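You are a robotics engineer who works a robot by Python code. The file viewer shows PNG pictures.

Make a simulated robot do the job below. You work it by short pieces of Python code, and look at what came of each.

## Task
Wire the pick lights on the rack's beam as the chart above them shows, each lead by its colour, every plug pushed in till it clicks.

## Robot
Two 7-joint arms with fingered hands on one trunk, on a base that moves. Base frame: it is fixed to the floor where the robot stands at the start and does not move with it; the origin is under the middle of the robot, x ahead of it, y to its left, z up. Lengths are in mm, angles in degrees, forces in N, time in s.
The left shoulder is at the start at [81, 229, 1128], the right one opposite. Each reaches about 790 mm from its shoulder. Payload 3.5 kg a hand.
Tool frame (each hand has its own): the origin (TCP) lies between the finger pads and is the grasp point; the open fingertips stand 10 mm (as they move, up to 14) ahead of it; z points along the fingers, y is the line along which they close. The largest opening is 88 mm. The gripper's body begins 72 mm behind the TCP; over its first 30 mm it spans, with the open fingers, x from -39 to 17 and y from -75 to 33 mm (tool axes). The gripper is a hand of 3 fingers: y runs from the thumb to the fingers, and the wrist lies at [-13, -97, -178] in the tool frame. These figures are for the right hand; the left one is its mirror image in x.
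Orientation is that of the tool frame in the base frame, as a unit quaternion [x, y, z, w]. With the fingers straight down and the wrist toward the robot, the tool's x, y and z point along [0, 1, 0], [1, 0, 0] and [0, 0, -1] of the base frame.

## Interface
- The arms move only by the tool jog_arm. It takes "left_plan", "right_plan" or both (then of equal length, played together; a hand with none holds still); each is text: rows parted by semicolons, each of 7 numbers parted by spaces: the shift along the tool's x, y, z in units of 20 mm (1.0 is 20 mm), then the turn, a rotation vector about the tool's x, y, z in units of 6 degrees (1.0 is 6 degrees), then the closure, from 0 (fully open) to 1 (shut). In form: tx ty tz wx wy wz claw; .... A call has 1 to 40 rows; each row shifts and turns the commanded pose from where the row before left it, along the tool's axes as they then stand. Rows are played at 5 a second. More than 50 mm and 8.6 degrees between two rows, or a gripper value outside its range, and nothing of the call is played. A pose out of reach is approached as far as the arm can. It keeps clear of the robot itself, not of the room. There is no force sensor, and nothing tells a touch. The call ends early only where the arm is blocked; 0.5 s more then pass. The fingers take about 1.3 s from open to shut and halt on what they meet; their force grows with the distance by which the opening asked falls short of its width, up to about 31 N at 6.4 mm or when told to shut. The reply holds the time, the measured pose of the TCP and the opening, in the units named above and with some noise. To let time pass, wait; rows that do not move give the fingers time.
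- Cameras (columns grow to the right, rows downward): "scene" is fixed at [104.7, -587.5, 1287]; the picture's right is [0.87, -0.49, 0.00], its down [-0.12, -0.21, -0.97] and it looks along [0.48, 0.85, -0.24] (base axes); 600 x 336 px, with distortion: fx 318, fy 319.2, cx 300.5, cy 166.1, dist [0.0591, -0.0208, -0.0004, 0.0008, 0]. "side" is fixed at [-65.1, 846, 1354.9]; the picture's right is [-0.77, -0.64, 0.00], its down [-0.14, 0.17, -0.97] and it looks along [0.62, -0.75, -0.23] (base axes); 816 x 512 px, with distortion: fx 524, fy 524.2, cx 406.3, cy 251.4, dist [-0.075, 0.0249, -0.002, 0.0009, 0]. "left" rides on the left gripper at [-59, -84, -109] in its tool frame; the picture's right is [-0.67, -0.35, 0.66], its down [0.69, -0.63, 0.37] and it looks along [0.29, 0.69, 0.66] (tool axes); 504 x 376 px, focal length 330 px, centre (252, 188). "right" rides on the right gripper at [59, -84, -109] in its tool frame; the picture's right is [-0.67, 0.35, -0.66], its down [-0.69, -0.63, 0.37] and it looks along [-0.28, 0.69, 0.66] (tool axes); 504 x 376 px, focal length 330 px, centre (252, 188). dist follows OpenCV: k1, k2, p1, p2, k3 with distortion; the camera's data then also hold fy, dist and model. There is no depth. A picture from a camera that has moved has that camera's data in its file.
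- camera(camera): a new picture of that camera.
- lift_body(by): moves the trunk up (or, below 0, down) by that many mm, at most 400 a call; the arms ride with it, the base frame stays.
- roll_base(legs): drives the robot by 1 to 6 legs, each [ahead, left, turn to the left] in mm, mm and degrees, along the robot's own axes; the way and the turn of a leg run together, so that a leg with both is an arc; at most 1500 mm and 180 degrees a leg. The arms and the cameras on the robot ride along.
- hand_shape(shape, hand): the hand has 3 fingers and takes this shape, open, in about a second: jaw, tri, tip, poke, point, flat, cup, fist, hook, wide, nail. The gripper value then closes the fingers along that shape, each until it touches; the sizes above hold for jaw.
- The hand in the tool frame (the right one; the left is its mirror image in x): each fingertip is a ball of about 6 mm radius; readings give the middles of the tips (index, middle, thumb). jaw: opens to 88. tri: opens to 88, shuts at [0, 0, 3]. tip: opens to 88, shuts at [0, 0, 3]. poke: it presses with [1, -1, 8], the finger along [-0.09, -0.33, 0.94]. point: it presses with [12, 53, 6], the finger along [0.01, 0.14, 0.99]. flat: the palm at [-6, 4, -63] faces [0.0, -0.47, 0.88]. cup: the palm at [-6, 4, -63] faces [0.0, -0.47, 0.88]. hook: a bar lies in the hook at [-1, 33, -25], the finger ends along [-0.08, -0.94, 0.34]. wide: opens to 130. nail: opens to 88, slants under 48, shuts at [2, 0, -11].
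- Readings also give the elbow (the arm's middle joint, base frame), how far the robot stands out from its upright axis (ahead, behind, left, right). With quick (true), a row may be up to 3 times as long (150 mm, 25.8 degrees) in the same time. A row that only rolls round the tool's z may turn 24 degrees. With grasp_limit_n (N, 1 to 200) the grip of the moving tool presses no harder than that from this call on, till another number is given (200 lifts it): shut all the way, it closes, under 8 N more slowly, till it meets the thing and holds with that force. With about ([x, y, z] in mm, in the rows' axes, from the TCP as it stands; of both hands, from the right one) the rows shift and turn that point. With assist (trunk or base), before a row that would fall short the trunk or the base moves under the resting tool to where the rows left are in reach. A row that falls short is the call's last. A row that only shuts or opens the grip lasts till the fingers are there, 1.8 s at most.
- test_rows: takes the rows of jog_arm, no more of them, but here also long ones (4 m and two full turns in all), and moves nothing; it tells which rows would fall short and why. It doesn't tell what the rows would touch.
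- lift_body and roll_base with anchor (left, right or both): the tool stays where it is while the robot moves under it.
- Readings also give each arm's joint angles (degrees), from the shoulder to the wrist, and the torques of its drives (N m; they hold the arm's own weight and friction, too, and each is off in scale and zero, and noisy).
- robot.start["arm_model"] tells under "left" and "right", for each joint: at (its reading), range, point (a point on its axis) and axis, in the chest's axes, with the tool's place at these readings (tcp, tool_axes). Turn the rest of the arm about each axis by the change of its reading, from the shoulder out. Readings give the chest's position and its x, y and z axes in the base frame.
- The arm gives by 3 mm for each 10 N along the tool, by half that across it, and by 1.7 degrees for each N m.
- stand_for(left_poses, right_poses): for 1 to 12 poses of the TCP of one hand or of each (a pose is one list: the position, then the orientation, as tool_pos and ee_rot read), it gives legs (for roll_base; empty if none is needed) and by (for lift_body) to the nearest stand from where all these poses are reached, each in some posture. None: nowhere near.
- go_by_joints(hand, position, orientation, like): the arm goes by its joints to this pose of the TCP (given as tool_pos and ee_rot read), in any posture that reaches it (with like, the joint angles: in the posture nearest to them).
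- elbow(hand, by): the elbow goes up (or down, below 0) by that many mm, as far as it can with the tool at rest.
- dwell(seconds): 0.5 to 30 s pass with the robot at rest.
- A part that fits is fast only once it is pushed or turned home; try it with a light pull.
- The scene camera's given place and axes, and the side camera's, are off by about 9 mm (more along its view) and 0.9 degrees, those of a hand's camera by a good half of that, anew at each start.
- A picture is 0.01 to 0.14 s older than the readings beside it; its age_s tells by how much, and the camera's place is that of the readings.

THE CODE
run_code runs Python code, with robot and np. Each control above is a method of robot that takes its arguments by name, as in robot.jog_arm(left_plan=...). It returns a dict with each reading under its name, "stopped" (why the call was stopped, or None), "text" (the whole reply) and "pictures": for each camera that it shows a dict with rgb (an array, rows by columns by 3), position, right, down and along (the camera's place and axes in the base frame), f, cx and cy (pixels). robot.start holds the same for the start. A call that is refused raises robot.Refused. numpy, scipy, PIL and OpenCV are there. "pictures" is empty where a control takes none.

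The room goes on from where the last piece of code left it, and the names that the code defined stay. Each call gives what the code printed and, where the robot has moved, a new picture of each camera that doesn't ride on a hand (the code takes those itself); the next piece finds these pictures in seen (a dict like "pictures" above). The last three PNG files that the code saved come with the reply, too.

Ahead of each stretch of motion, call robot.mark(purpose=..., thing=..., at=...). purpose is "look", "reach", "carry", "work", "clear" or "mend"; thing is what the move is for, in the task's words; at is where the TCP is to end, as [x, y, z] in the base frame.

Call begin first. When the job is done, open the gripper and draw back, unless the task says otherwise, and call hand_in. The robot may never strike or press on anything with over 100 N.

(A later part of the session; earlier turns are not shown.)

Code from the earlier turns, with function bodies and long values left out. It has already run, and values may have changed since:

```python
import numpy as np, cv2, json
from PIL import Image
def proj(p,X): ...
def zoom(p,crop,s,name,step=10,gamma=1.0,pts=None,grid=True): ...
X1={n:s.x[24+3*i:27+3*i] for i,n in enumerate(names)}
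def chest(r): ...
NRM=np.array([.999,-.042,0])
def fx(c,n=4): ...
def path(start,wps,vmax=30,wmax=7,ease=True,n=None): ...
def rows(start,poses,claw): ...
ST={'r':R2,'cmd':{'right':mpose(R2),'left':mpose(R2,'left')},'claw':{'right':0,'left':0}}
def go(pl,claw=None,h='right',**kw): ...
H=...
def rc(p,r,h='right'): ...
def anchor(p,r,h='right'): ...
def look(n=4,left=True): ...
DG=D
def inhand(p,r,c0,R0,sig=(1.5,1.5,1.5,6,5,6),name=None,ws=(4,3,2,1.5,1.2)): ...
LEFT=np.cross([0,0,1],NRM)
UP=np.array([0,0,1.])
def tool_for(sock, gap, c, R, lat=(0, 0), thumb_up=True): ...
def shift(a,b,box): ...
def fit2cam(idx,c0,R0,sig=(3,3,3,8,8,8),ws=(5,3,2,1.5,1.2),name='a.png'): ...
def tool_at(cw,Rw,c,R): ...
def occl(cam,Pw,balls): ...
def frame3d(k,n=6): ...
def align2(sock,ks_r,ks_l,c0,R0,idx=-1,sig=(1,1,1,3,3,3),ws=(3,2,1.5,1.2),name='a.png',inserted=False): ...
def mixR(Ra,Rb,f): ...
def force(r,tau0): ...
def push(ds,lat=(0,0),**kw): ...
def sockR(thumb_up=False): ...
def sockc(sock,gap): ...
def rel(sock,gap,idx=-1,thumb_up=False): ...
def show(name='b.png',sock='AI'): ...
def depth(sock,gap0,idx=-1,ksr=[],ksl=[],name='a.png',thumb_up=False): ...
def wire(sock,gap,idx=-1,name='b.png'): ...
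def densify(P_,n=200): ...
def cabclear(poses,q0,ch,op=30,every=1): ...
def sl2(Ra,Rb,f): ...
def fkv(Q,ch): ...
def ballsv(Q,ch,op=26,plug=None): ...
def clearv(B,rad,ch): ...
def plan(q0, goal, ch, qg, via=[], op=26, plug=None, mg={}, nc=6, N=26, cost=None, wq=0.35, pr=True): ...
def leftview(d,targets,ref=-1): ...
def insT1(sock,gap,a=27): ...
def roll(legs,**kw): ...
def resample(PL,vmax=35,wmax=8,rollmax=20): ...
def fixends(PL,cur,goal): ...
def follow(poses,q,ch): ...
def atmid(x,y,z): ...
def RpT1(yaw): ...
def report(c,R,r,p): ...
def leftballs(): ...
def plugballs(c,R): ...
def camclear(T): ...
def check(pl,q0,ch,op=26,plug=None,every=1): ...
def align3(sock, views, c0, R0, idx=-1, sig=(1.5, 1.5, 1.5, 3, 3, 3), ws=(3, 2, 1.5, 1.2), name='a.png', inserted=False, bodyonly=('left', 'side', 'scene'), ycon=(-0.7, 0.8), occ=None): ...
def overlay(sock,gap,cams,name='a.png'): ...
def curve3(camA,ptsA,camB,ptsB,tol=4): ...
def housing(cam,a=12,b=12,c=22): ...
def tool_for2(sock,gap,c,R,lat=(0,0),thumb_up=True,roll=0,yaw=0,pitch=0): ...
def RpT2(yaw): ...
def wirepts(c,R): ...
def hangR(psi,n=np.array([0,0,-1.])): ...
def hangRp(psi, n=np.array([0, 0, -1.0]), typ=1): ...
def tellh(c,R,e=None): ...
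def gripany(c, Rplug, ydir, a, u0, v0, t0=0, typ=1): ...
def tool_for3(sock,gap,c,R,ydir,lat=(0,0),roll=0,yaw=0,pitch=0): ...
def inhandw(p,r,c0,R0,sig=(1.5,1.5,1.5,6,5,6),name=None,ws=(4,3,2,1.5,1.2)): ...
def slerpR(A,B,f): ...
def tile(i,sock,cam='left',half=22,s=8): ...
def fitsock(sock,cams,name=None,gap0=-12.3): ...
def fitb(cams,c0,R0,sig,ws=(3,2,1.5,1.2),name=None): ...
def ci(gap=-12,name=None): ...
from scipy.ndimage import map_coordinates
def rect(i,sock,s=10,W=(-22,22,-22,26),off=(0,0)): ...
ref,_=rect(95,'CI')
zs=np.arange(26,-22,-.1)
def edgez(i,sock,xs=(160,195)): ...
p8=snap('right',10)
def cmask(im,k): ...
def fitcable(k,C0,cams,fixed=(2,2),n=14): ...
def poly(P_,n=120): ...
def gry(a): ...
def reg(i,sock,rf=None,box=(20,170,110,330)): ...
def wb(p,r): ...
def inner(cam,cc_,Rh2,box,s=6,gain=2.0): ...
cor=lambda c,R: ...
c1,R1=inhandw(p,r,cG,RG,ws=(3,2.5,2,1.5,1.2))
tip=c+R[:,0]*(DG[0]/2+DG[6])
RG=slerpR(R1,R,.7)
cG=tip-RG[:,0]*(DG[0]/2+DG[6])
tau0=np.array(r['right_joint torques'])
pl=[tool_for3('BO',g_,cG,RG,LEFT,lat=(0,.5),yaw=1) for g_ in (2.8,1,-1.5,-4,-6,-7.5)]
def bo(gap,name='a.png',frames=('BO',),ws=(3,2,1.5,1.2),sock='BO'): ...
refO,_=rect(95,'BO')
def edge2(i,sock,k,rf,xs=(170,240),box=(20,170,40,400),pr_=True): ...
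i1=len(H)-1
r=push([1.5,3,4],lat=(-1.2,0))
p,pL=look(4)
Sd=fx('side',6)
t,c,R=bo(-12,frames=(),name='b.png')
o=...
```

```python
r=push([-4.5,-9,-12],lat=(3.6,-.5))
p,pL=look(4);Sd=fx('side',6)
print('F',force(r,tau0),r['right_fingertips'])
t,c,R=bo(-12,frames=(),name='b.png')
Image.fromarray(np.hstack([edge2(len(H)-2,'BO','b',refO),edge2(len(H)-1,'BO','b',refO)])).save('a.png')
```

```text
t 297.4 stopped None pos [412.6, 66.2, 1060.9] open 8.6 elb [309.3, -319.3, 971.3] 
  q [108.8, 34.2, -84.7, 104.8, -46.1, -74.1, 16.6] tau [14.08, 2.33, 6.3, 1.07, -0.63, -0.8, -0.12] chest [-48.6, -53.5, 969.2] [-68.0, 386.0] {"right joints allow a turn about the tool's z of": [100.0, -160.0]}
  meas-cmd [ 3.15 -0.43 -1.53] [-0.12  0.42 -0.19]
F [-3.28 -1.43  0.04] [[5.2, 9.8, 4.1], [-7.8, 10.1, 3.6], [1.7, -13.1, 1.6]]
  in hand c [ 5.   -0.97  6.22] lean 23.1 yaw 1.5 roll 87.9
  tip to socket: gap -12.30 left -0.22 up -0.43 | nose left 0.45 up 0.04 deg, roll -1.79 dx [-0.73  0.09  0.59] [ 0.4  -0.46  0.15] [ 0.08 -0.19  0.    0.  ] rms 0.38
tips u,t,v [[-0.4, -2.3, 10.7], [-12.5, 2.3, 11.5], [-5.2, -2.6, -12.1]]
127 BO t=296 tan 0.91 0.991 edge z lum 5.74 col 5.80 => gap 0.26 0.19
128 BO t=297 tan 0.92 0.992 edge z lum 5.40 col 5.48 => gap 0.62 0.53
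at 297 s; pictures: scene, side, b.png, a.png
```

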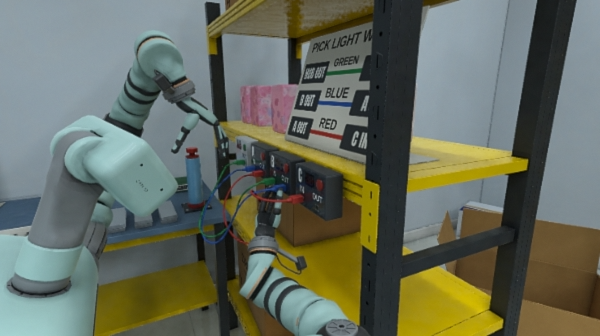

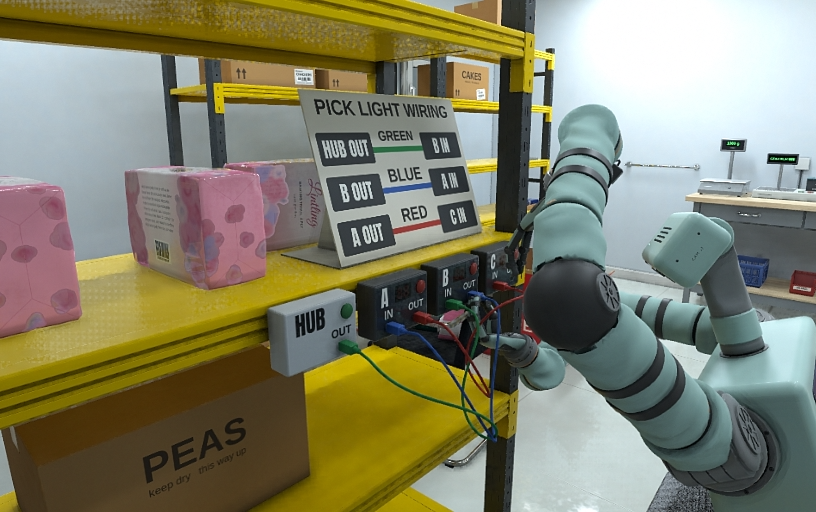

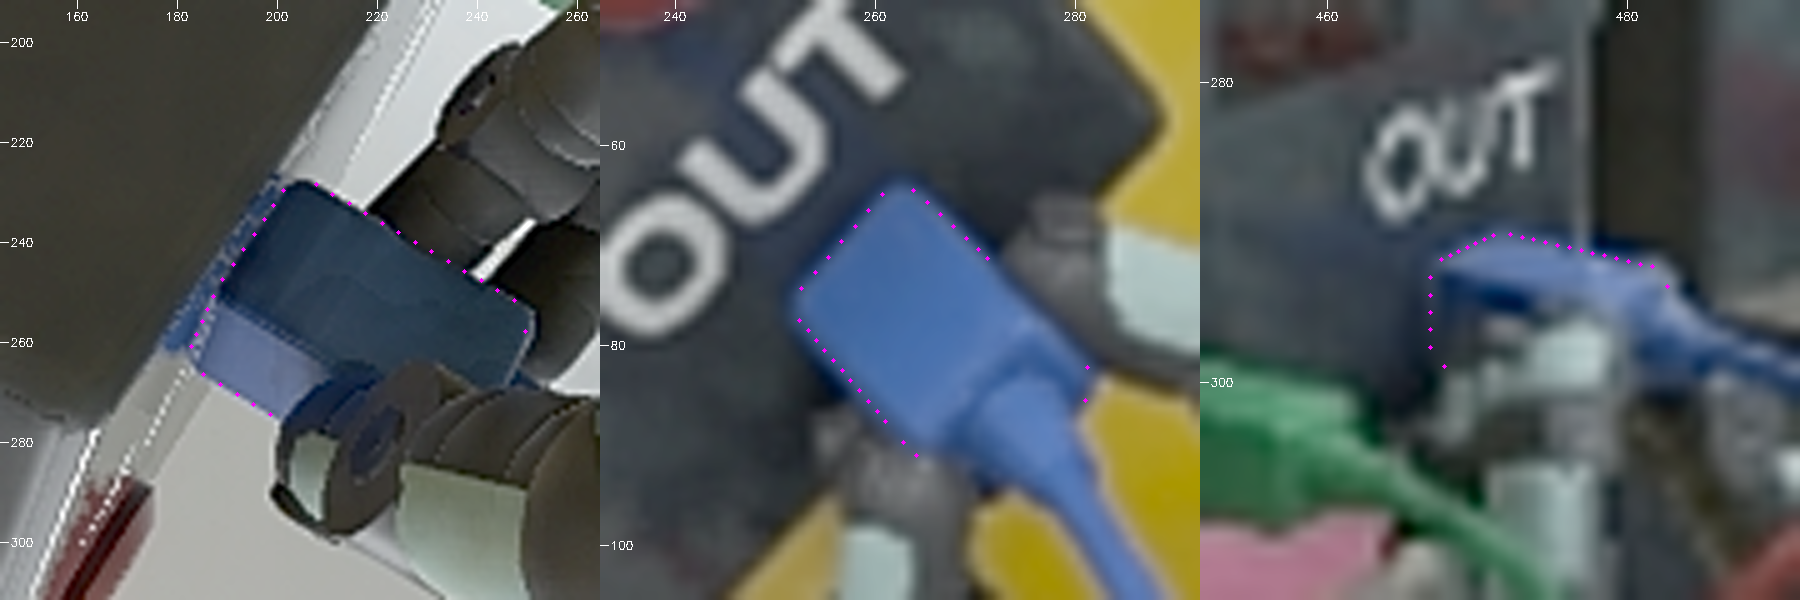

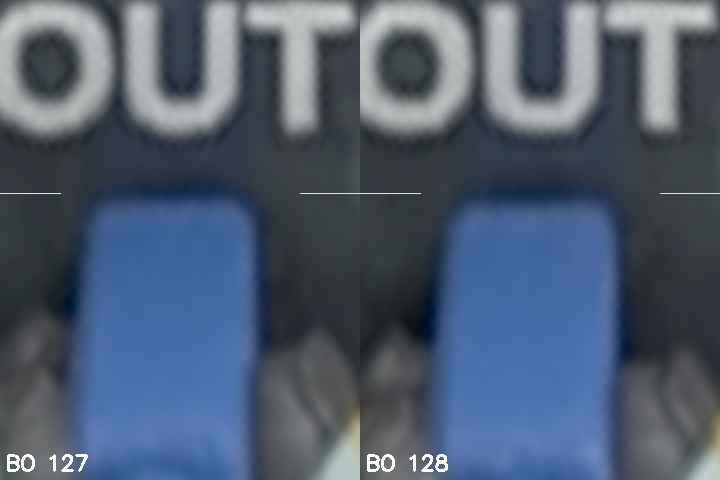

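```python
r=push([4.5,9,12.5,15],lat=(-4.3,.5))
p,pL=look(4);Sd=fx('side',4)
print('F',force(r,tau0),r['right_fingertips'])
t,c,R=bo(-12,frames=(),name=None);o=[edge2(len(H)-1,'BO','b',refO)]
cur=ST['cmd']['right']
u1=(cur[0]-NRM*5+LEFT*2.0,cur[1]);u2=(cur[0]-NRM*10.5+LEFT*4.3,cur[1])
end=(u2[0]-UP*33-NRM*7,u2[1])
pl=[u1,u2,u2]+path(u2,[(u2[0]-UP*15-NRM*3,u2[1]),end],vmax=15)
robot.mark(purpose='clear',thing='blue lead plug in B OUT',at=end[0].round().tolist())
r=go(pl,[1,1]+[.68]*(len(pl)-2))
p,pL=look(8);Sd=fx('side',6);Sc=fx('scene',4)
o+=[edge2(len(H)-1,'BO','b',refO),edge2(len(H)-1,'BI','g',ref,box=(20,170,110,330))]
Image.fromarray(np.hstack(o)).save('a.png')
cam=rc(p,r);print('cam to plane',(cam['position']-X1['BO'])@NRM)
Image.fromarray(np.hstack([cv2.resize(p['rgb'],None,fx=1.8,fy=1.8,interpolation=cv2.INTER_CUBIC),cv2.resize(pL['rgb'],None,fx=1.8,fy=1.8,interpolation=cv2.INTER_CUBIC)])).save('b.png')
out=[]
for s_,half in [('BO',30),('BI',30),('AO',20),('AI',20),('HO',15)]:
    u=proj(cam,X1[s_]-NRM*9)[0].round().astype(int);u=np.clip(u,half,[504-half,376-half])
    out.append(zoom(cam,(u[0]-half,u[1]-half,u[0]+half,u[1]+half),300//half,None,gamma=.55,step=10))
Image.fromarray(np.vstack([np.hstack(out[:3]),np.hstack(out[3:]+[out[0]*0])])).save('c.png')
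```

```text
t 298.5 stopped None pos [415.7, 64.8, 1063.4] open 8.5 elb [309.7, -318.0, 964.7] 
  q [108.4, 34.4, -84.8, 102.9, -48.6, -73.0, 19.1] tau [10.57, 12.75, 7.95, -7.8, 2.9, -0.91, 0.33] chest [-52.5, -52.7, 969.7] [-68.0, 386.0] {"right joints allow a turn about the tool's z of": [100.0, -160.0]}
  meas-cmd [-8.55  3.09  0.47] [-0.25 -0.26  0.43]
F [20.18 -5.97  3.66] [[5.2, 9.8, 4.1], [-9.3, 10.3, 3.5], [-1.0, -11.8, 3.3]]
  in hand c [ 2.42 -0.95  4.64] lean 23.3 yaw 0.8 roll 88.1
  tip to socket: gap -12.13 left -0.32 up 0.26 | nose left 0.48 up 0.92 deg, roll -1.77 dx [-0.39  0.39  0.03] [ 0.   -0.72 -0.16] [0.1  0.04 0.   0.  ] rms 0.44
tips u,t,v [[2.5, -1.9, 10.7], [-11.1, 3.2, 11.5], [-3.8, 0.4, -10.8]]
129 BO t=298 tan 0.91 0.991 edge z lum 5.90 col 5.90 => gap 0.08 0.08
t 301.4 stopped None pos [407.1, 66.4, 1028.8] open 27.5 elb [310.7, -313.6, 946.8] 
  q [105.0, 32.4, -86.3, 103.9, -49.8, -76.3, 17.6] tau [13.04, 3.16, 5.82, 0.68, -0.27, -0.35, -0.07] chest [-49.5, -54.9, 969.6] [-68.0, 386.0] {"right joints allow a turn about the tool's z of": [100.0, -160.0]}
  meas-cmd [ 0.15 -0.34 -1.13] [-0.08  0.2   0.03]
130 BO t=301 tan 0.92 0.991 edge z lum 5.64 col 5.67 => gap 0.37 0.33
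130 BI t=301 tan 0.92 0.978 edge z lum 5.37 col 5.35 => gap 0.66 0.68
cam to plane -16.194699767164707
at 301 s; pictures: scene, side, a.png, b.png, c.png
```

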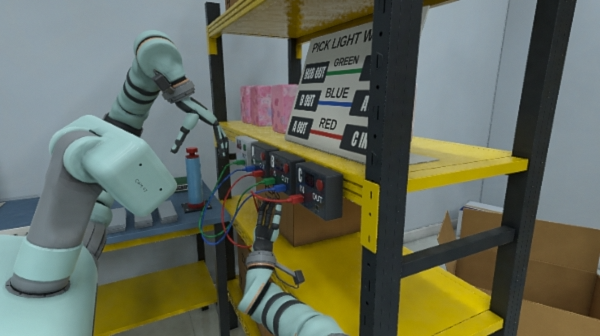

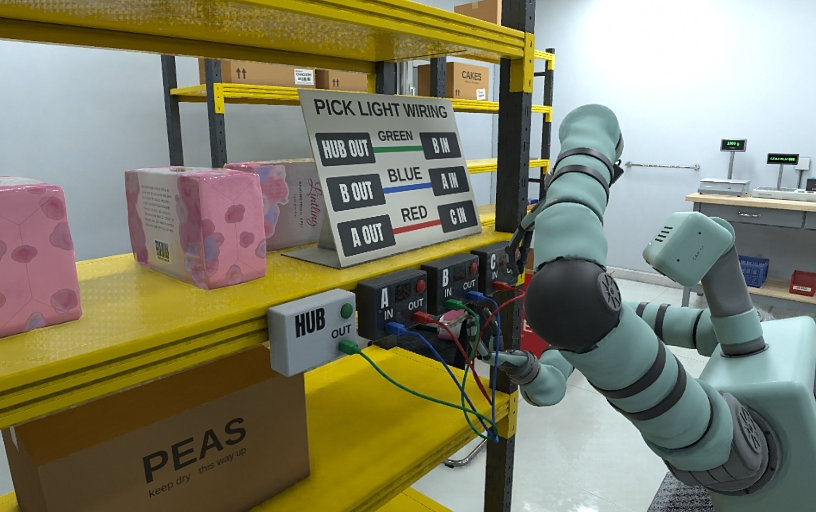

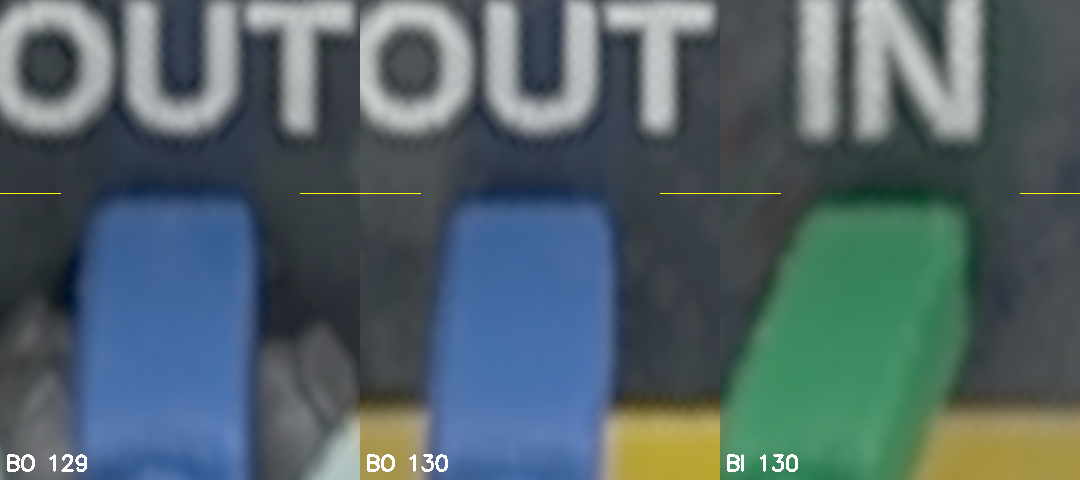

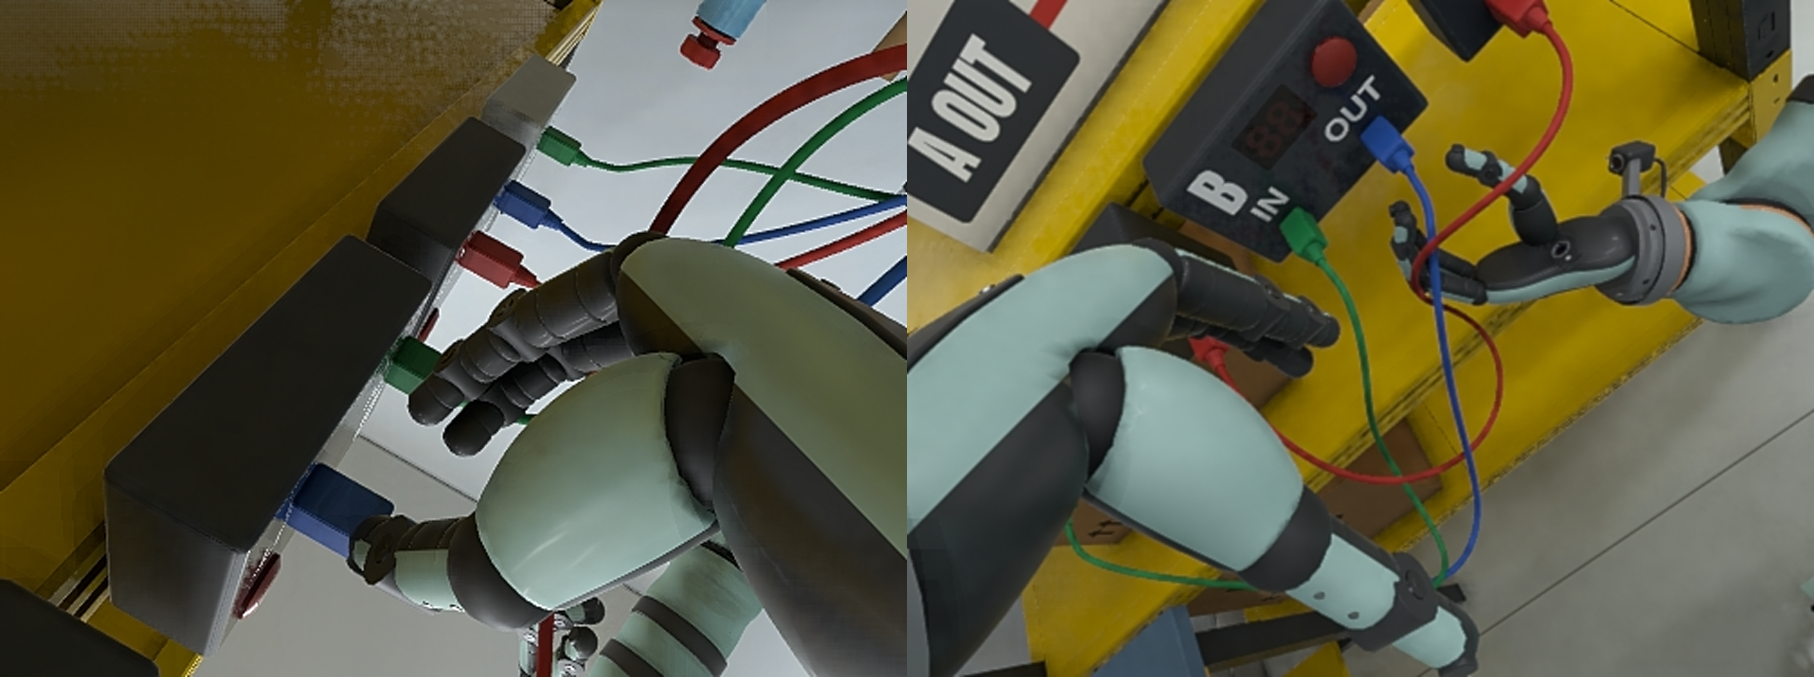

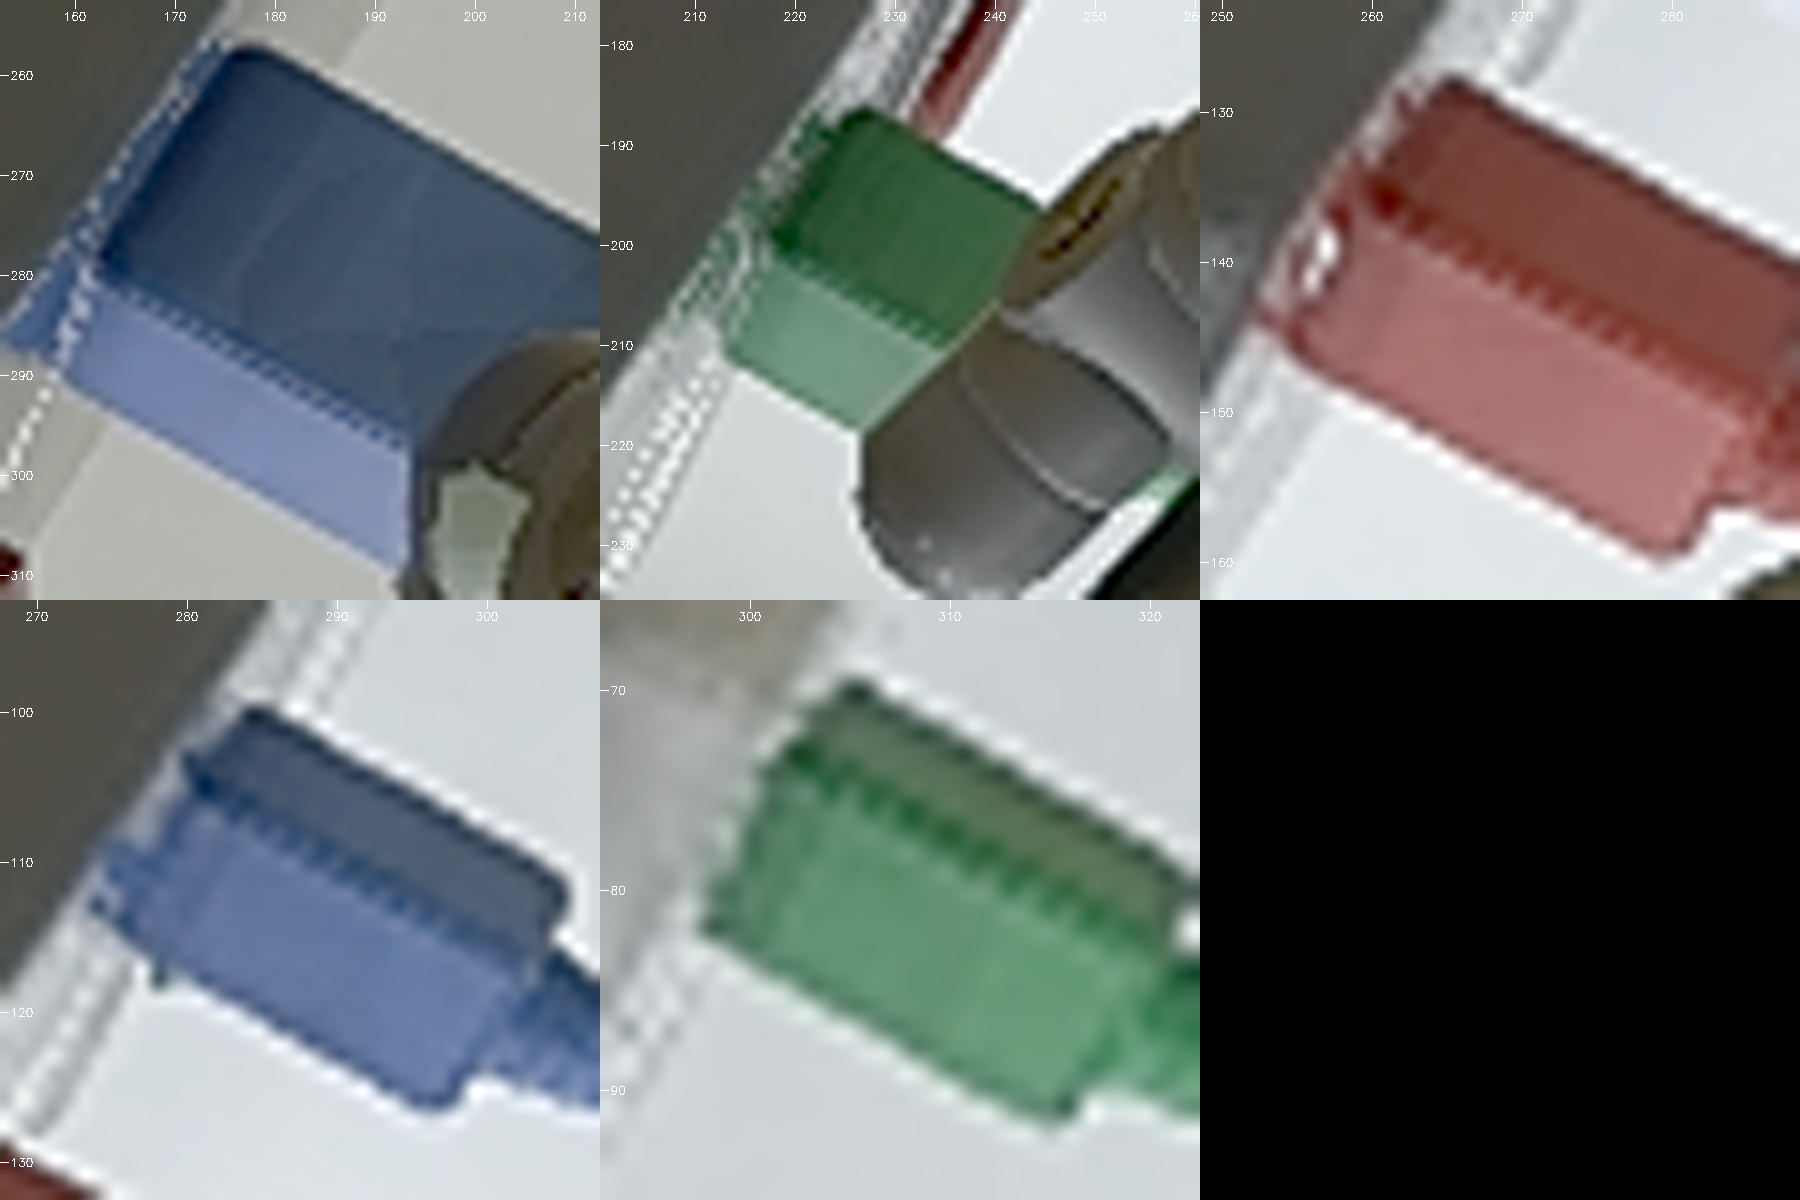

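```python
def protr(cam,sock,tag=''):
    lum=(cam['rgb'].astype(np.float32)/255)**2.2@np.float32([.3,.59,.11]);lumg=cam['rgb'].astype(np.float32)@np.float32([.3,.59,.11])
    def edge(pts,gs,img):
        P_=pts[:,None]-NRM*gs[None,:,None];U=proj(cam,P_.reshape(-1,3));v=map_coordinates(img,U[:,::-1].T,order=3,mode='nearest').reshape(len(pts),-1).mean(0)
        gr=np.gradient(v);w=np.clip(gr-.5*gr.max(),0,None);j=gr.argmax();m=np.abs(gs-gs[j])<1.6;return (w*m*gs).sum()/(w*m).sum()
    X=X1[sock]
    # panel edge: bottom front edge of the unit beside the socket; plug: rear edge of its right side, above and below the collar line
    e0=edge(np.array([X+LEFT*y+UP*-16.5 for y in np.linspace(-17,-4,14)]),np.arange(-4,4,.05),lumg)
    top=np.array([X+LEFT*-7.0+UP*z for z in np.linspace(4.3,5.6,5)]);lb=np.array([X+LEFT*y+UP*-6.0 for y in np.linspace(5.2,6.6,5)])
    e1=edge(top,np.arange(22,29,.05),lumg);e2=edge(lb,np.arange(22,29,.05),lumg)
    print(tag,sock,'dist %.0f'%np.linalg.norm(cam['position']-X),'panel %.2f'%e0,'rear top-right %.2f bottom-left %.2f  mean %.2f'%(e1-e0,e2-e0,(e1+e2)/2-e0))
cam114=rc(p8,H[114][1])
for s_ in ['CI','BI','AO','AI','HO']: protr(cam114,s_,'114')
for i in (127,128,129,130):
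    for s_ in (['BI'] if i<130 else [])+['AO','AI','HO']: protr(rc(H[i][0],H[i][1]),s_,str(i))
for i in (96,97,99,100):
    for s_ in ['BI','AO','AI','HO']: protr(rc(H[i][0],H[i][1]),s_,str(i))
```

```text
114 CI dist 179 panel -0.24 rear top-right 24.53 bottom-left 26.07  mean 25.30
114 BI dist 282 panel -1.02 rear top-right 26.43 bottom-left 26.74  mean 26.59
114 AO dist 357 panel 3.57 rear top-right 20.64 bottom-left 21.21  mean 20.93
114 AI dist 415 panel -1.87 rear top-right 25.67 bottom-left 26.62  mean 26.15
114 HO dist 505 panel -2.27 rear top-right 26.15 bottom-left 26.44  mean 26.30
127 BI dist 196 panel -1.64 rear top-right 30.44 bottom-left 28.89  mean 29.67
127 AO dist 268 panel -1.98 rear top-right 26.15 bottom-left 26.22  mean 26.18
127 AI dist 326 panel -2.43 rear top-right 26.12 bottom-left 26.17  mean 26.15
127 HO dist 416 panel -2.83 rear top-right 26.37 bottom-left 26.36  mean 26.37
128 BI dist 197 panel -1.82 rear top-right 27.78 bottom-left 30.10  mean 28.94
128 AO dist 269 panel -2.36 rear top-right 24.76 bottom-left 26.58  mean 25.67
128 AI dist 327 panel -2.72 rear top-right 25.82 bottom-left 26.59  mean 26.21
128 HO dist 417 panel -3.32 rear top-right 26.14 bottom-left 26.52  mean 26.33
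129 BI dist 197 panel -1.18 rear top-right 29.85 bottom-left 29.91  mean 29.88
129 AO dist 269 panel -1.37 rear top-right 26.28 bottom-left 26.28  mean 26.28
129 AI dist 327 panel -1.80 rear top-right 26.27 bottom-left 26.46  mean 26.37
129 HO dist 417 panel -2.09 rear top-right 26.27 bottom-left 26.58  mean 26.42
130 AO dist 285 panel -1.99 rear top-right 25.87 bottom-left 26.26  mean 26.07
130 AI dist 340 panel -2.22 rear top-right 25.77 bottom-left 26.37  mean 26.07
130 HO dist 427 panel -2.55 rear top-right 26.24 bottom-left 26.57  mean 26.40
96 BI dist 273 panel -1.41 rear top-right 26.69 bottom-left 26.58  mean 26.64
96 AO dist 351 panel 1.54 rear top-right 22.97 bottom-left 22.76  mean 22.86
96 AI dist 411 panel -2.48 rear top-right 26.08 bottom-left 26.38  mean 26.23
96 HO dist 503 panel -2.62 rear top-right 26.16 bottom-left 26.15  mean 26.15
97 BI dist 269 panel -1.62 rear top-right 26.33 bottom-left 26.62  mean 26.47
97 AO dist 347 panel -2.28 rear top-right 25.76 bottom-left 26.25  mean 26.00
97 AI dist 407 panel -2.75 rear top-right 25.46 bottom-left 26.40  mean 25.93
97 HO dist 499 panel -3.49 rear top-right 26.60 bottom-left 26.56  mean 26.58
99 BI dist 266 panel -0.77 rear top-right 26.43 bottom-left 26.24  mean 26.34
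99 AO dist 343 panel -1.29 rear top-right 26.16 bottom-left 26.13  mean 26.15
99 AI dist 403 panel -1.70 rear top-right 25.90 bottom-left 25.77  mean 25.84
99 HO dist 494 panel -2.77 rear top-right 26.83 bottom-left 27.03  mean 26.93
100 BI dist 265 panel -0.28 rear top-right 26.38 bottom-left 26.23  mean 26.31
100 AO dist 342 panel -1.00 rear top-right 26.29 bottom-left 26.16  mean 26.23
100 AI dist 402 panel -1.35 rear top-right 25.97 bottom-left 26.07  mean 26.02
100 HO dist 494 panel -3.36 rear top-right 27.97 bottom-left 27.39  mean 27.68
at 301 s; pictures: none, as the robot has not moved
```

```python
out=[];idx=[]
for i in range(39,66):
    if len(H[i])<3 or H[i][2] is None: continue
    cam=rc(H[i][2],H[i][1],'left');u=proj(cam,X1['HO'])[0]
    a,te=rect(i,'HO');b=(255*(a.clip(0,255)/255)**.8).astype(np.uint8)[::2,::2].copy();cv2.putText(b,f'{i} t{H[i][1]["time"]:.0f}',(5,230),0,.6,(0,0,255),2);out.append(b)
while len(out)%8: out.append(out[0]*0)
Image.fromarray(np.vstack([np.hstack(out[k:k+8]) for k in range(0,len(out),8)])).save('a.png')
for i in (70,71,72,73,77,86,93,115,118):
    try: edge2(i,'AO','r',refO)
    except Exception as e: print(i,'fail')
```

```text
70 AO t=194 tan 0.86 0.92 edge z lum 6.93 col 0.00 => gap -1.08 7.00
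71 AO t=195 tan 0.86 0.966 edge z lum 5.76 col 0.00 => gap 0.27 6.95
72 AO t=202 tan 0.86 0.988 edge z lum 5.34 col 5.42 => gap 0.77 0.67
73 fail
77 AO t=210 tan 0.86 0.988 edge z lum 5.36 col 5.32 => gap 0.74 0.79
86 AO t=231 tan 0.86 0.987 edge z lum 5.33 col 5.36 => gap 0.78 0.74
93 AO t=238 tan 0.86 0.985 edge z lum 5.30 col 5.38 => gap 0.81 0.72
115 AO t=277 tan 1.20 0.955 edge z lum 5.11 col 5.16 => gap 0.64 0.60
118 AO t=279 tan 1.20 0.95 edge z lum 5.01 col 5.07 => gap 0.72 0.67
at 301 s; pictures: a.png
```

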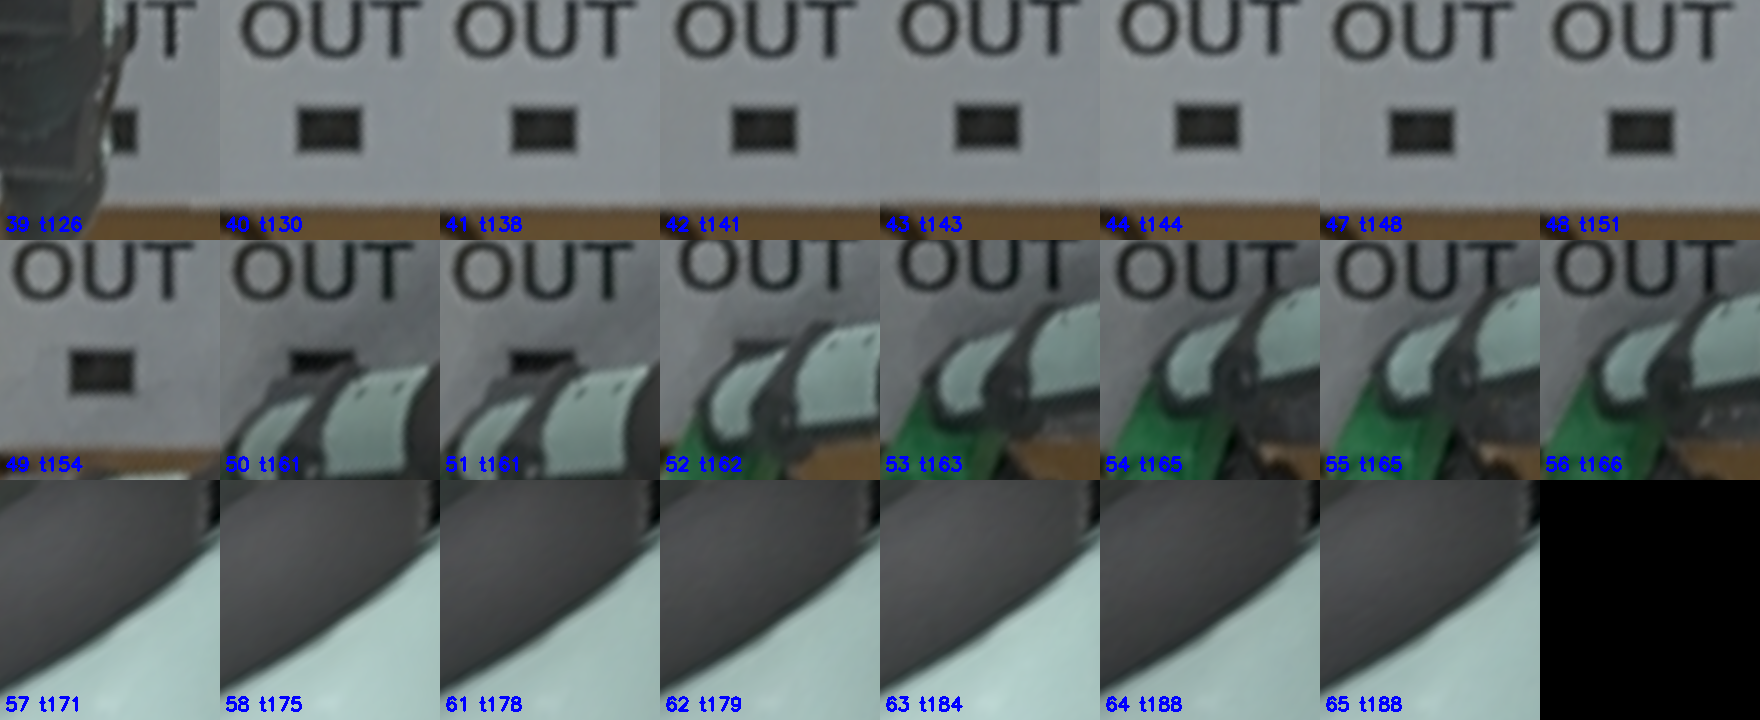

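```python
out=[]
for i,s_ in [(56,'HO'),(71,'AO'),(128,'BO'),(54,'HO'),(70,'AO'),(126,'BO')]:
    cam=rc(H[i][0],H[i][1]);u=proj(cam,X1[s_]-NRM*2)[0].round().astype(int);half=30
    a=zoom(cam,(u[0]-half,u[1]-half,u[0]+half,u[1]+half),10,None,gamma=.6,grid=False);cv2.putText(a,f'{s_} {i} d={(cam["position"]-X1[s_])@NRM:.1f}',(5,25),0,.8,(255,255,0),2);out.append(a)
Image.fromarray(np.vstack([np.hstack(out[:3]),np.hstack(out[3:])])).save('a.png')
```

```text
at 301 s; pictures: a.png
```

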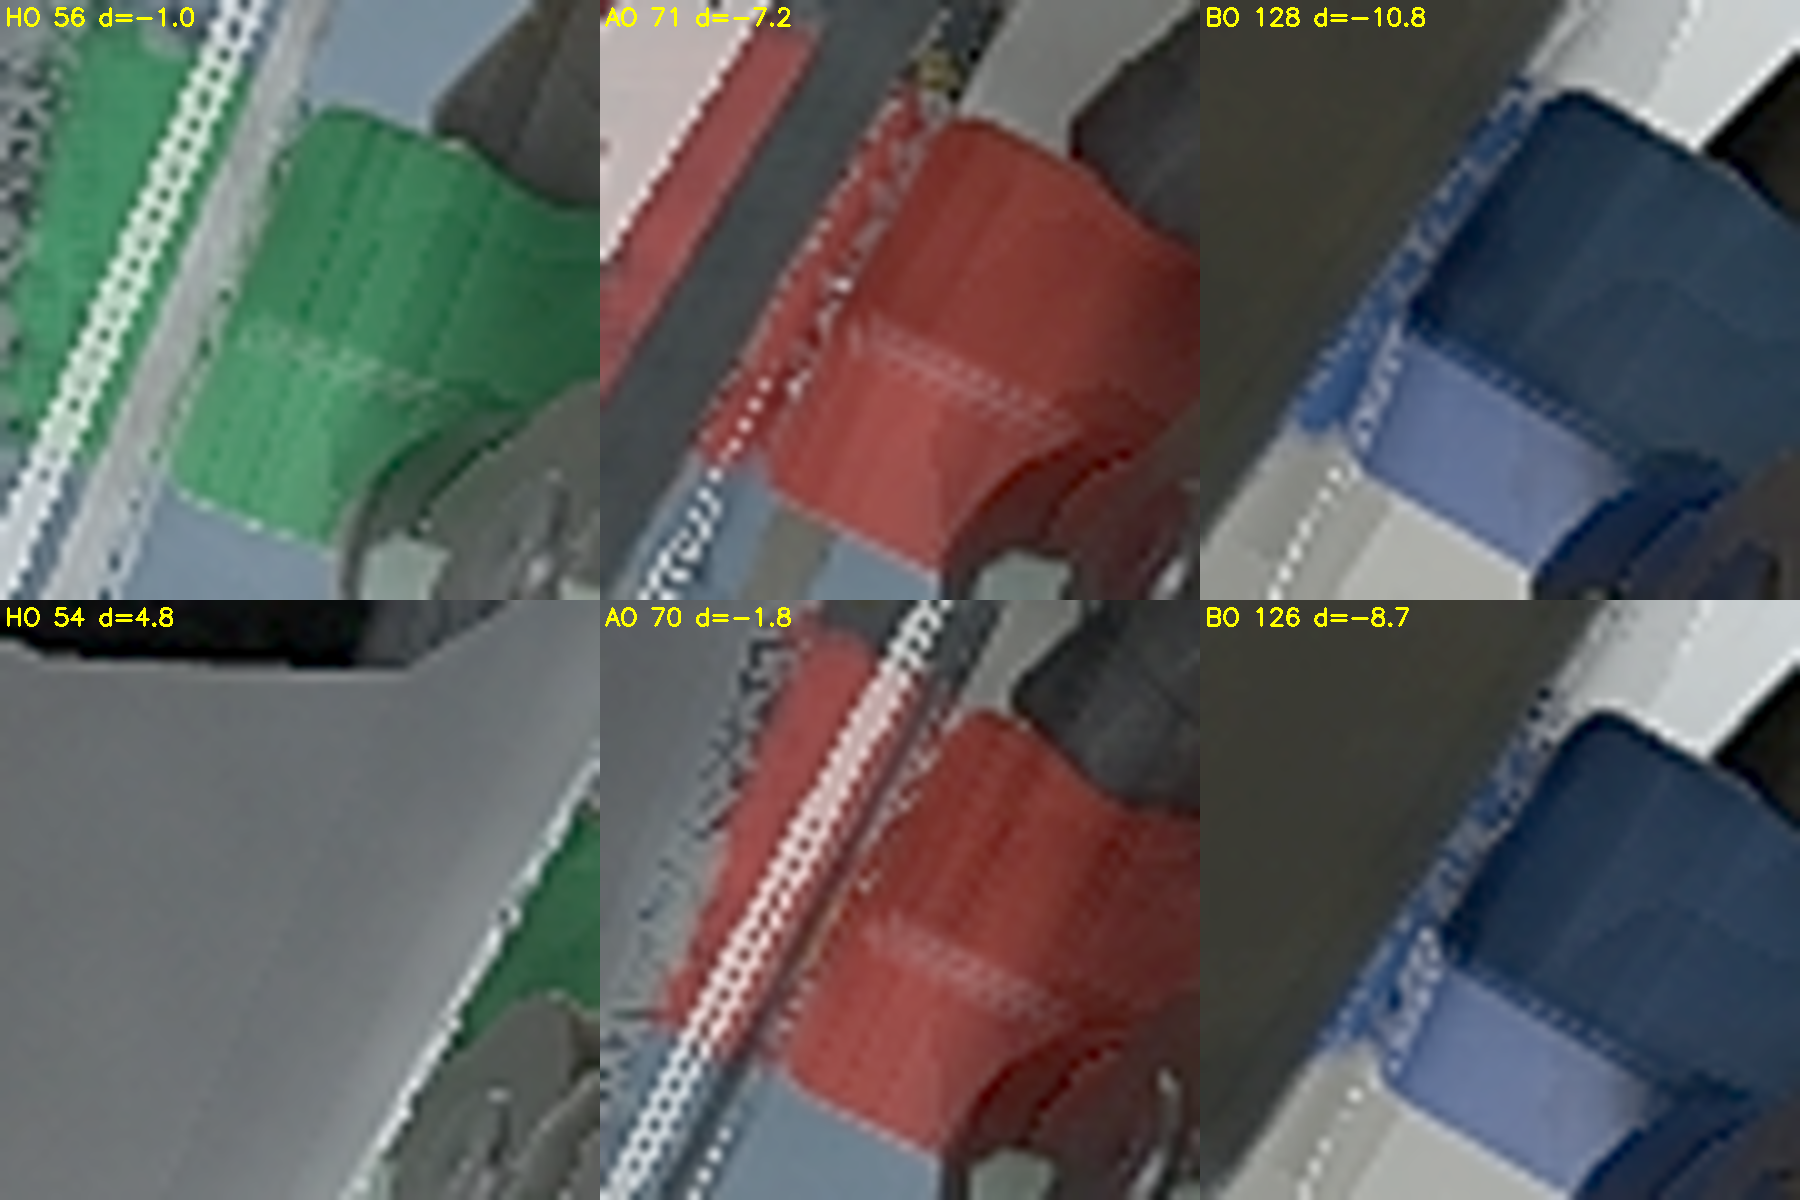

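```python
anchor(p,r);cur=ST['cmd']['right'];ch=chest(r);q0=np.array(r['right_joint angles'])
gI=gripany(sockc('BI',-11.8),sockR(),LEFT,17,-7.3,.3);gI=(gI[0]+LEFT*1.0,gI[1]);print(gI[0].round(1),camclear(gI))
pl=path(cur,[(cur[0]+[1,30,-1],slerpR(cur[1],gI[1],.5)),(gI[0]+[-2,-2,-28],gI[1]),(gI[0]+[-1,0,-14],gI[1]),gI],vmax=16,wmax=4)
check(pl,q0,ch,op=27,every=2);print(robot.test_rows(right_plan=rows(cur,pl,.68))['text'][:40])
BIb=np.array([sockc('BI',-12)+NRM*u for u in (-20,-10,0,10)]+[sockc('BO',-12)+NRM*u for u in (-20,-10,0,10)])
ft=np.array(r['right_fingertips']);print('tip clearance to the two plugs',[round(np.linalg.norm((ft@R_.T+p_)[:,None]-BIb[None],axis=2).min()-6-8.5,1) for p_,R_ in pl])
robot.mark(purpose='reach',thing='green lead plug in B IN',at=gI[0].round().tolist())
r=go(pl,.68)
p,pL=look(4);Sd=fx('side',6)
t,c,R=bo(-11.8,frames=(),name='b.png',sock='BI');print('t-cmd',t[0]-ST['cmd']['right'][0])
Image.fromarray(np.hstack([cv2.resize(p['rgb'],None,fx=1.8,fy=1.8,interpolation=cv2.INTER_CUBIC),cv2.resize(pL['rgb'],None,fx=1.8,fy=1.8,interpolation=cv2.INTER_CUBIC)])).save('a.png')
```

```text
[ 413.6  130.7 1062.3] (106.2, array([435.,  46., 941.]))
0 [ 407.   76. 1028.] [105.  30. -87. 100. -51. -77.  19.] e0 elb [ 311. -304.  940.] [('red', -11), ('units', 20), ('green', 39)]
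2 [ 408.  108. 1029.] [106.  23. -87.  91. -55. -77.  22.] e0 elb [ 310. -267.  935.] [('red', -10), ('units', 19), ('green', 24)]
4 [ 412.  130. 1044.] [108.  19. -86.  84. -56. -77.  25.] e0 elb [ 308. -242.  941.] [('red', -12), ('units', 10), ('green', 19)]
6 [ 414.  131. 1062.] [110.  19. -85.  85. -55. -75.  24.] e0 elb [ 309. -243.  952.] [('red', -7), ('units', 8), ('green', 12)]
every row is in reach
right fingertips a
tip clearance to the two plugs [np.float64(22.2), np.float64(21.1), np.float64(17.5), np.float64(17.8), np.float64(12.6), np.float64(7.6), np.float64(6.8)]
t 303.2 stopped None pos [414.1, 131.4, 1063.3] open 27.5 elb [308.1, -246.1, 951.1] 
  q [109.8, 19.9, -84.3, 85.6, -55.2, -75.1, 22.8] tau [13.69, 2.89, 6.25, -0.19, -0.18, -0.42, 0.0] chest [-49.3, -54.6, 969.3] [-68.0, 386.0] {"right joints allow a turn about the tool's z of": [70.0, -100.0]}
  meas-cmd [0.52 0.73 1.05] [ 0.21 -0.21 -0.07]
  in hand c [ 6.47 -1.46  4.2 ] lean 15.8 yaw -1.2 roll 87.2
  tip to socket: gap -11.66 left 0.11 up -0.32 | nose left -1.38 up -1.00 deg, roll -2.32 dx [0.52 0.18 0.76] [-0.1   0.   -0.51] [-0.09 -0.03  0.    0.  ] rms 0.32
tips u,t,v [[-1.2, 1.1, 21.7], [-15.2, 3.5, 21.3], [-6.3, -1.8, -20.6]]
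t-cmd [-0.18  1.21  1.13]
at 303 s; pictures: scene, side, b.png, a.png
```

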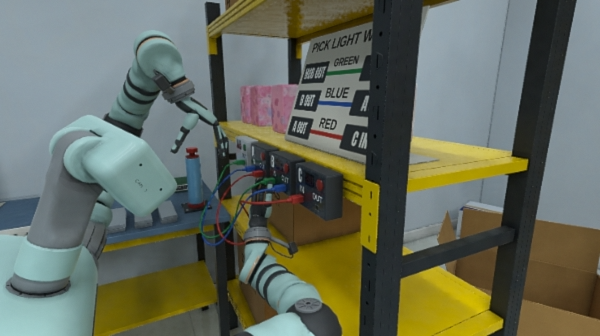

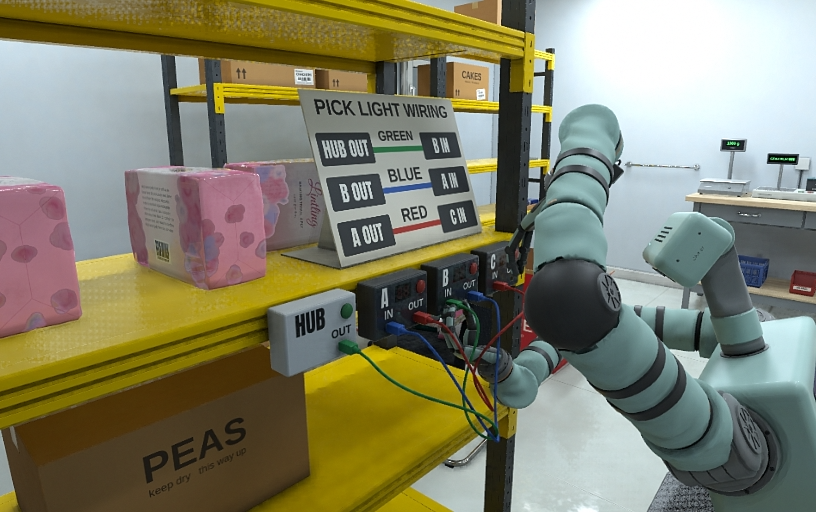

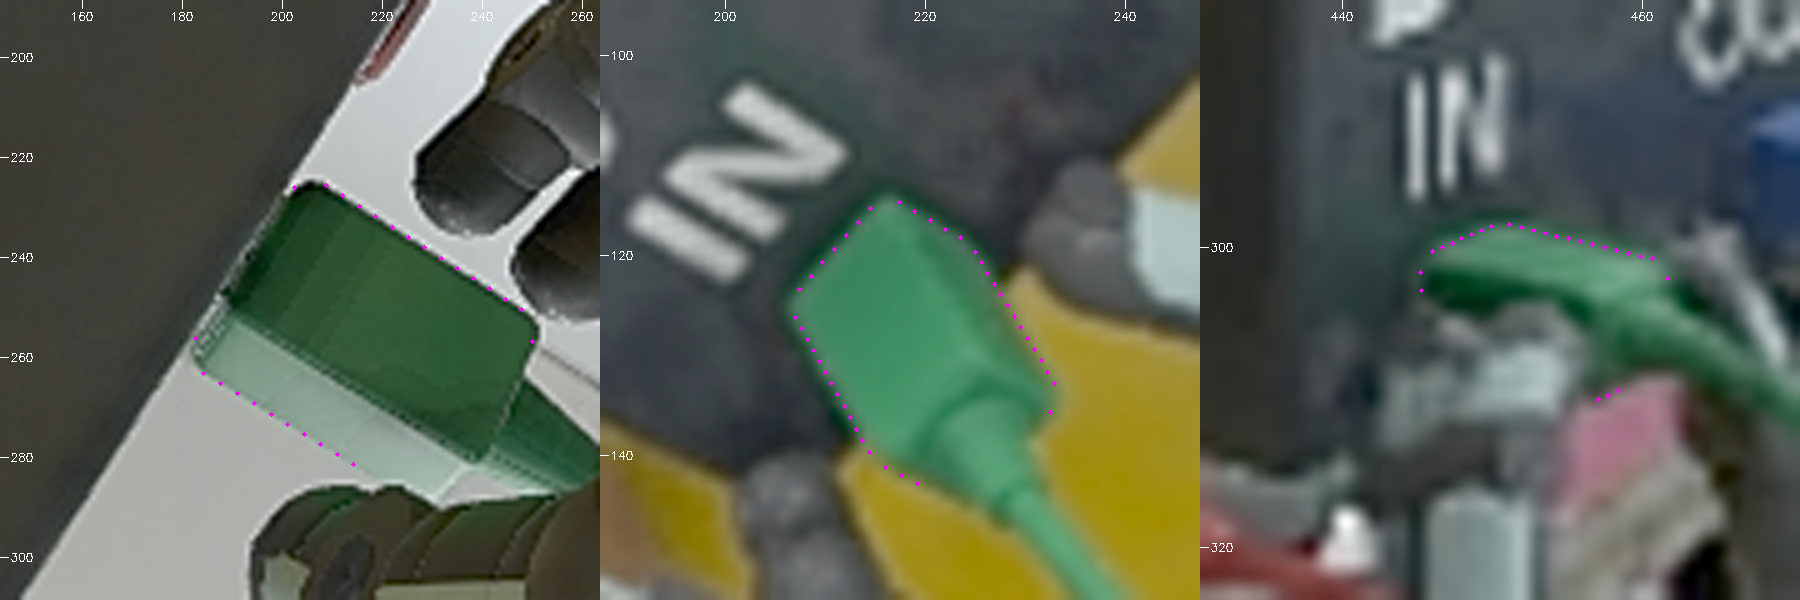

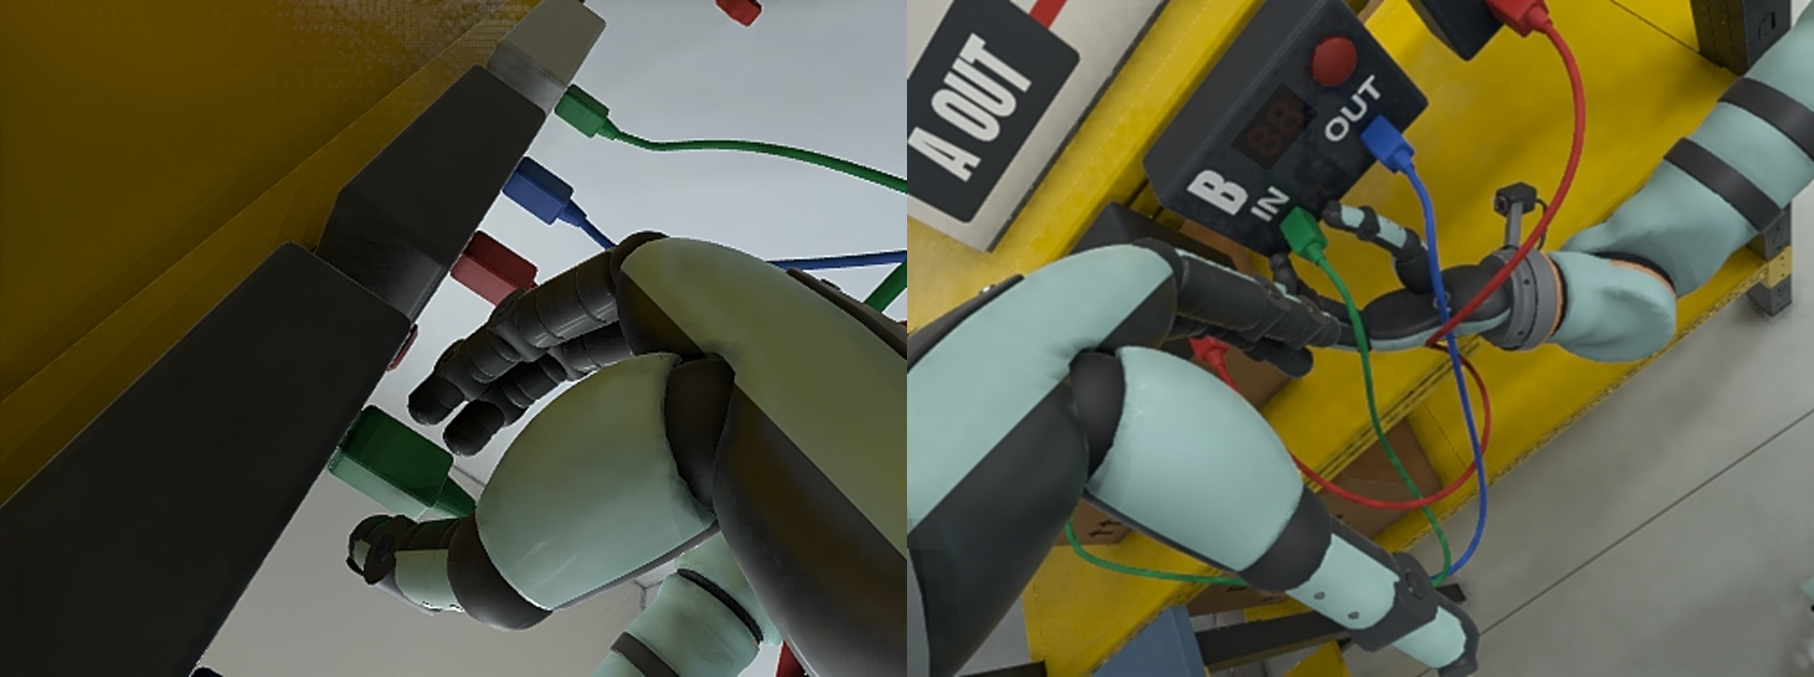

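```python
cur=ST['cmd']['right'];gq=(cur[0]-UP*.8+NRM*.8-LEFT*.4,cur[1]);tau0=np.array(r['right_joint torques'])
robot.mark(purpose='work',thing='green lead plug into B IN',at=(gq[0]+NRM*2).round().tolist())
r=go([gq,gq],[.76,1],grasp_limit_n=24)
print('F',force(r,tau0),r['right_fingertips'])
r=push([3,6,9,10.5],lat=(-4.6,.6))
p,pL=look(4);Sd=fx('side',6)
print('F',force(r,tau0),r['right_fingertips'])
t,c,R=bo(-12,frames=(),name='b.png',sock='BI')
Image.fromarray(np.hstack([edge2(i,'BI','g',ref,box=(20,170,110,330)) for i in (len(H)-2,len(H)-1)])).save('a.png')
```

```text
t 304.5 stopped None pos [415.2, 129.2, 1064.0] open 17.8 elb [309.3, -245.2, 953.7] 
  q [109.7, 20.0, -84.3, 85.7, -55.3, -75.1, 23.0] tau [14.23, 3.41, 5.95, 0.2, -0.01, -0.18, -0.02] chest [-49.4, -54.5, 969.3] [-68.0, 386.0] {"right joints allow a turn about the tool's z of": [70.0, -100.0]}
  meas-cmd [ 0.84 -1.04  2.55] [ 0.21 -0.21 -0.07]
F [0.73 0.95 0.02] [[4.9, 11.8, 1.7], [-9.7, 11.9, 3.7], [0.5, -12.7, -0.3]]
t 305.7 stopped None pos [418.3, 128.8, 1062.5] open 14.2 elb [308.6, -248.0, 953.3] 
  q [110.2, 20.5, -85.6, 84.5, -55.6, -75.9, 25.7] tau [11.59, 10.05, 7.34, -5.24, 2.27, -0.43, 0.26] chest [-51.5, -51.9, 970.6] [-68.0, 386.0] {"right joints allow a turn about the tool's z of": [70.0, -100.0]}
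  meas-cmd [-6.36  3.59  0.45] [ 0.01 -0.55  0.19]
F [13.23 -4.86  1.34] [[2.8, 12.7, 2.0], [-9.7, 11.9, 3.7], [-2.0, -10.8, 1.3]]
  in hand c [1.88 0.67 3.52] lean 18.1 yaw 1.2 roll 88.8
  tip to socket: gap -11.28 left 0.11 up 0.92 | nose left 1.35 up 1.71 deg, roll 0.26 dx [-0.92 -0.06  0.23] [-0.04 -0.33 -0.28] [0.22 0.01 0.   0.  ] rms 0.34
tips u,t,v [[0.7, -1.8, 12.0], [-10.7, 3.7, 11.5], [-4.6, -0.9, -11.4]]
131 BI t=303 tan 0.92 0.983 edge z lum 5.20 col 5.11 => gap 0.84 0.94
132 BI t=306 tan 0.91 0.983 edge z lum 5.60 col 5.54 => gap 0.41 0.48
at 306 s; pictures: scene, side, b.png, a.png
```

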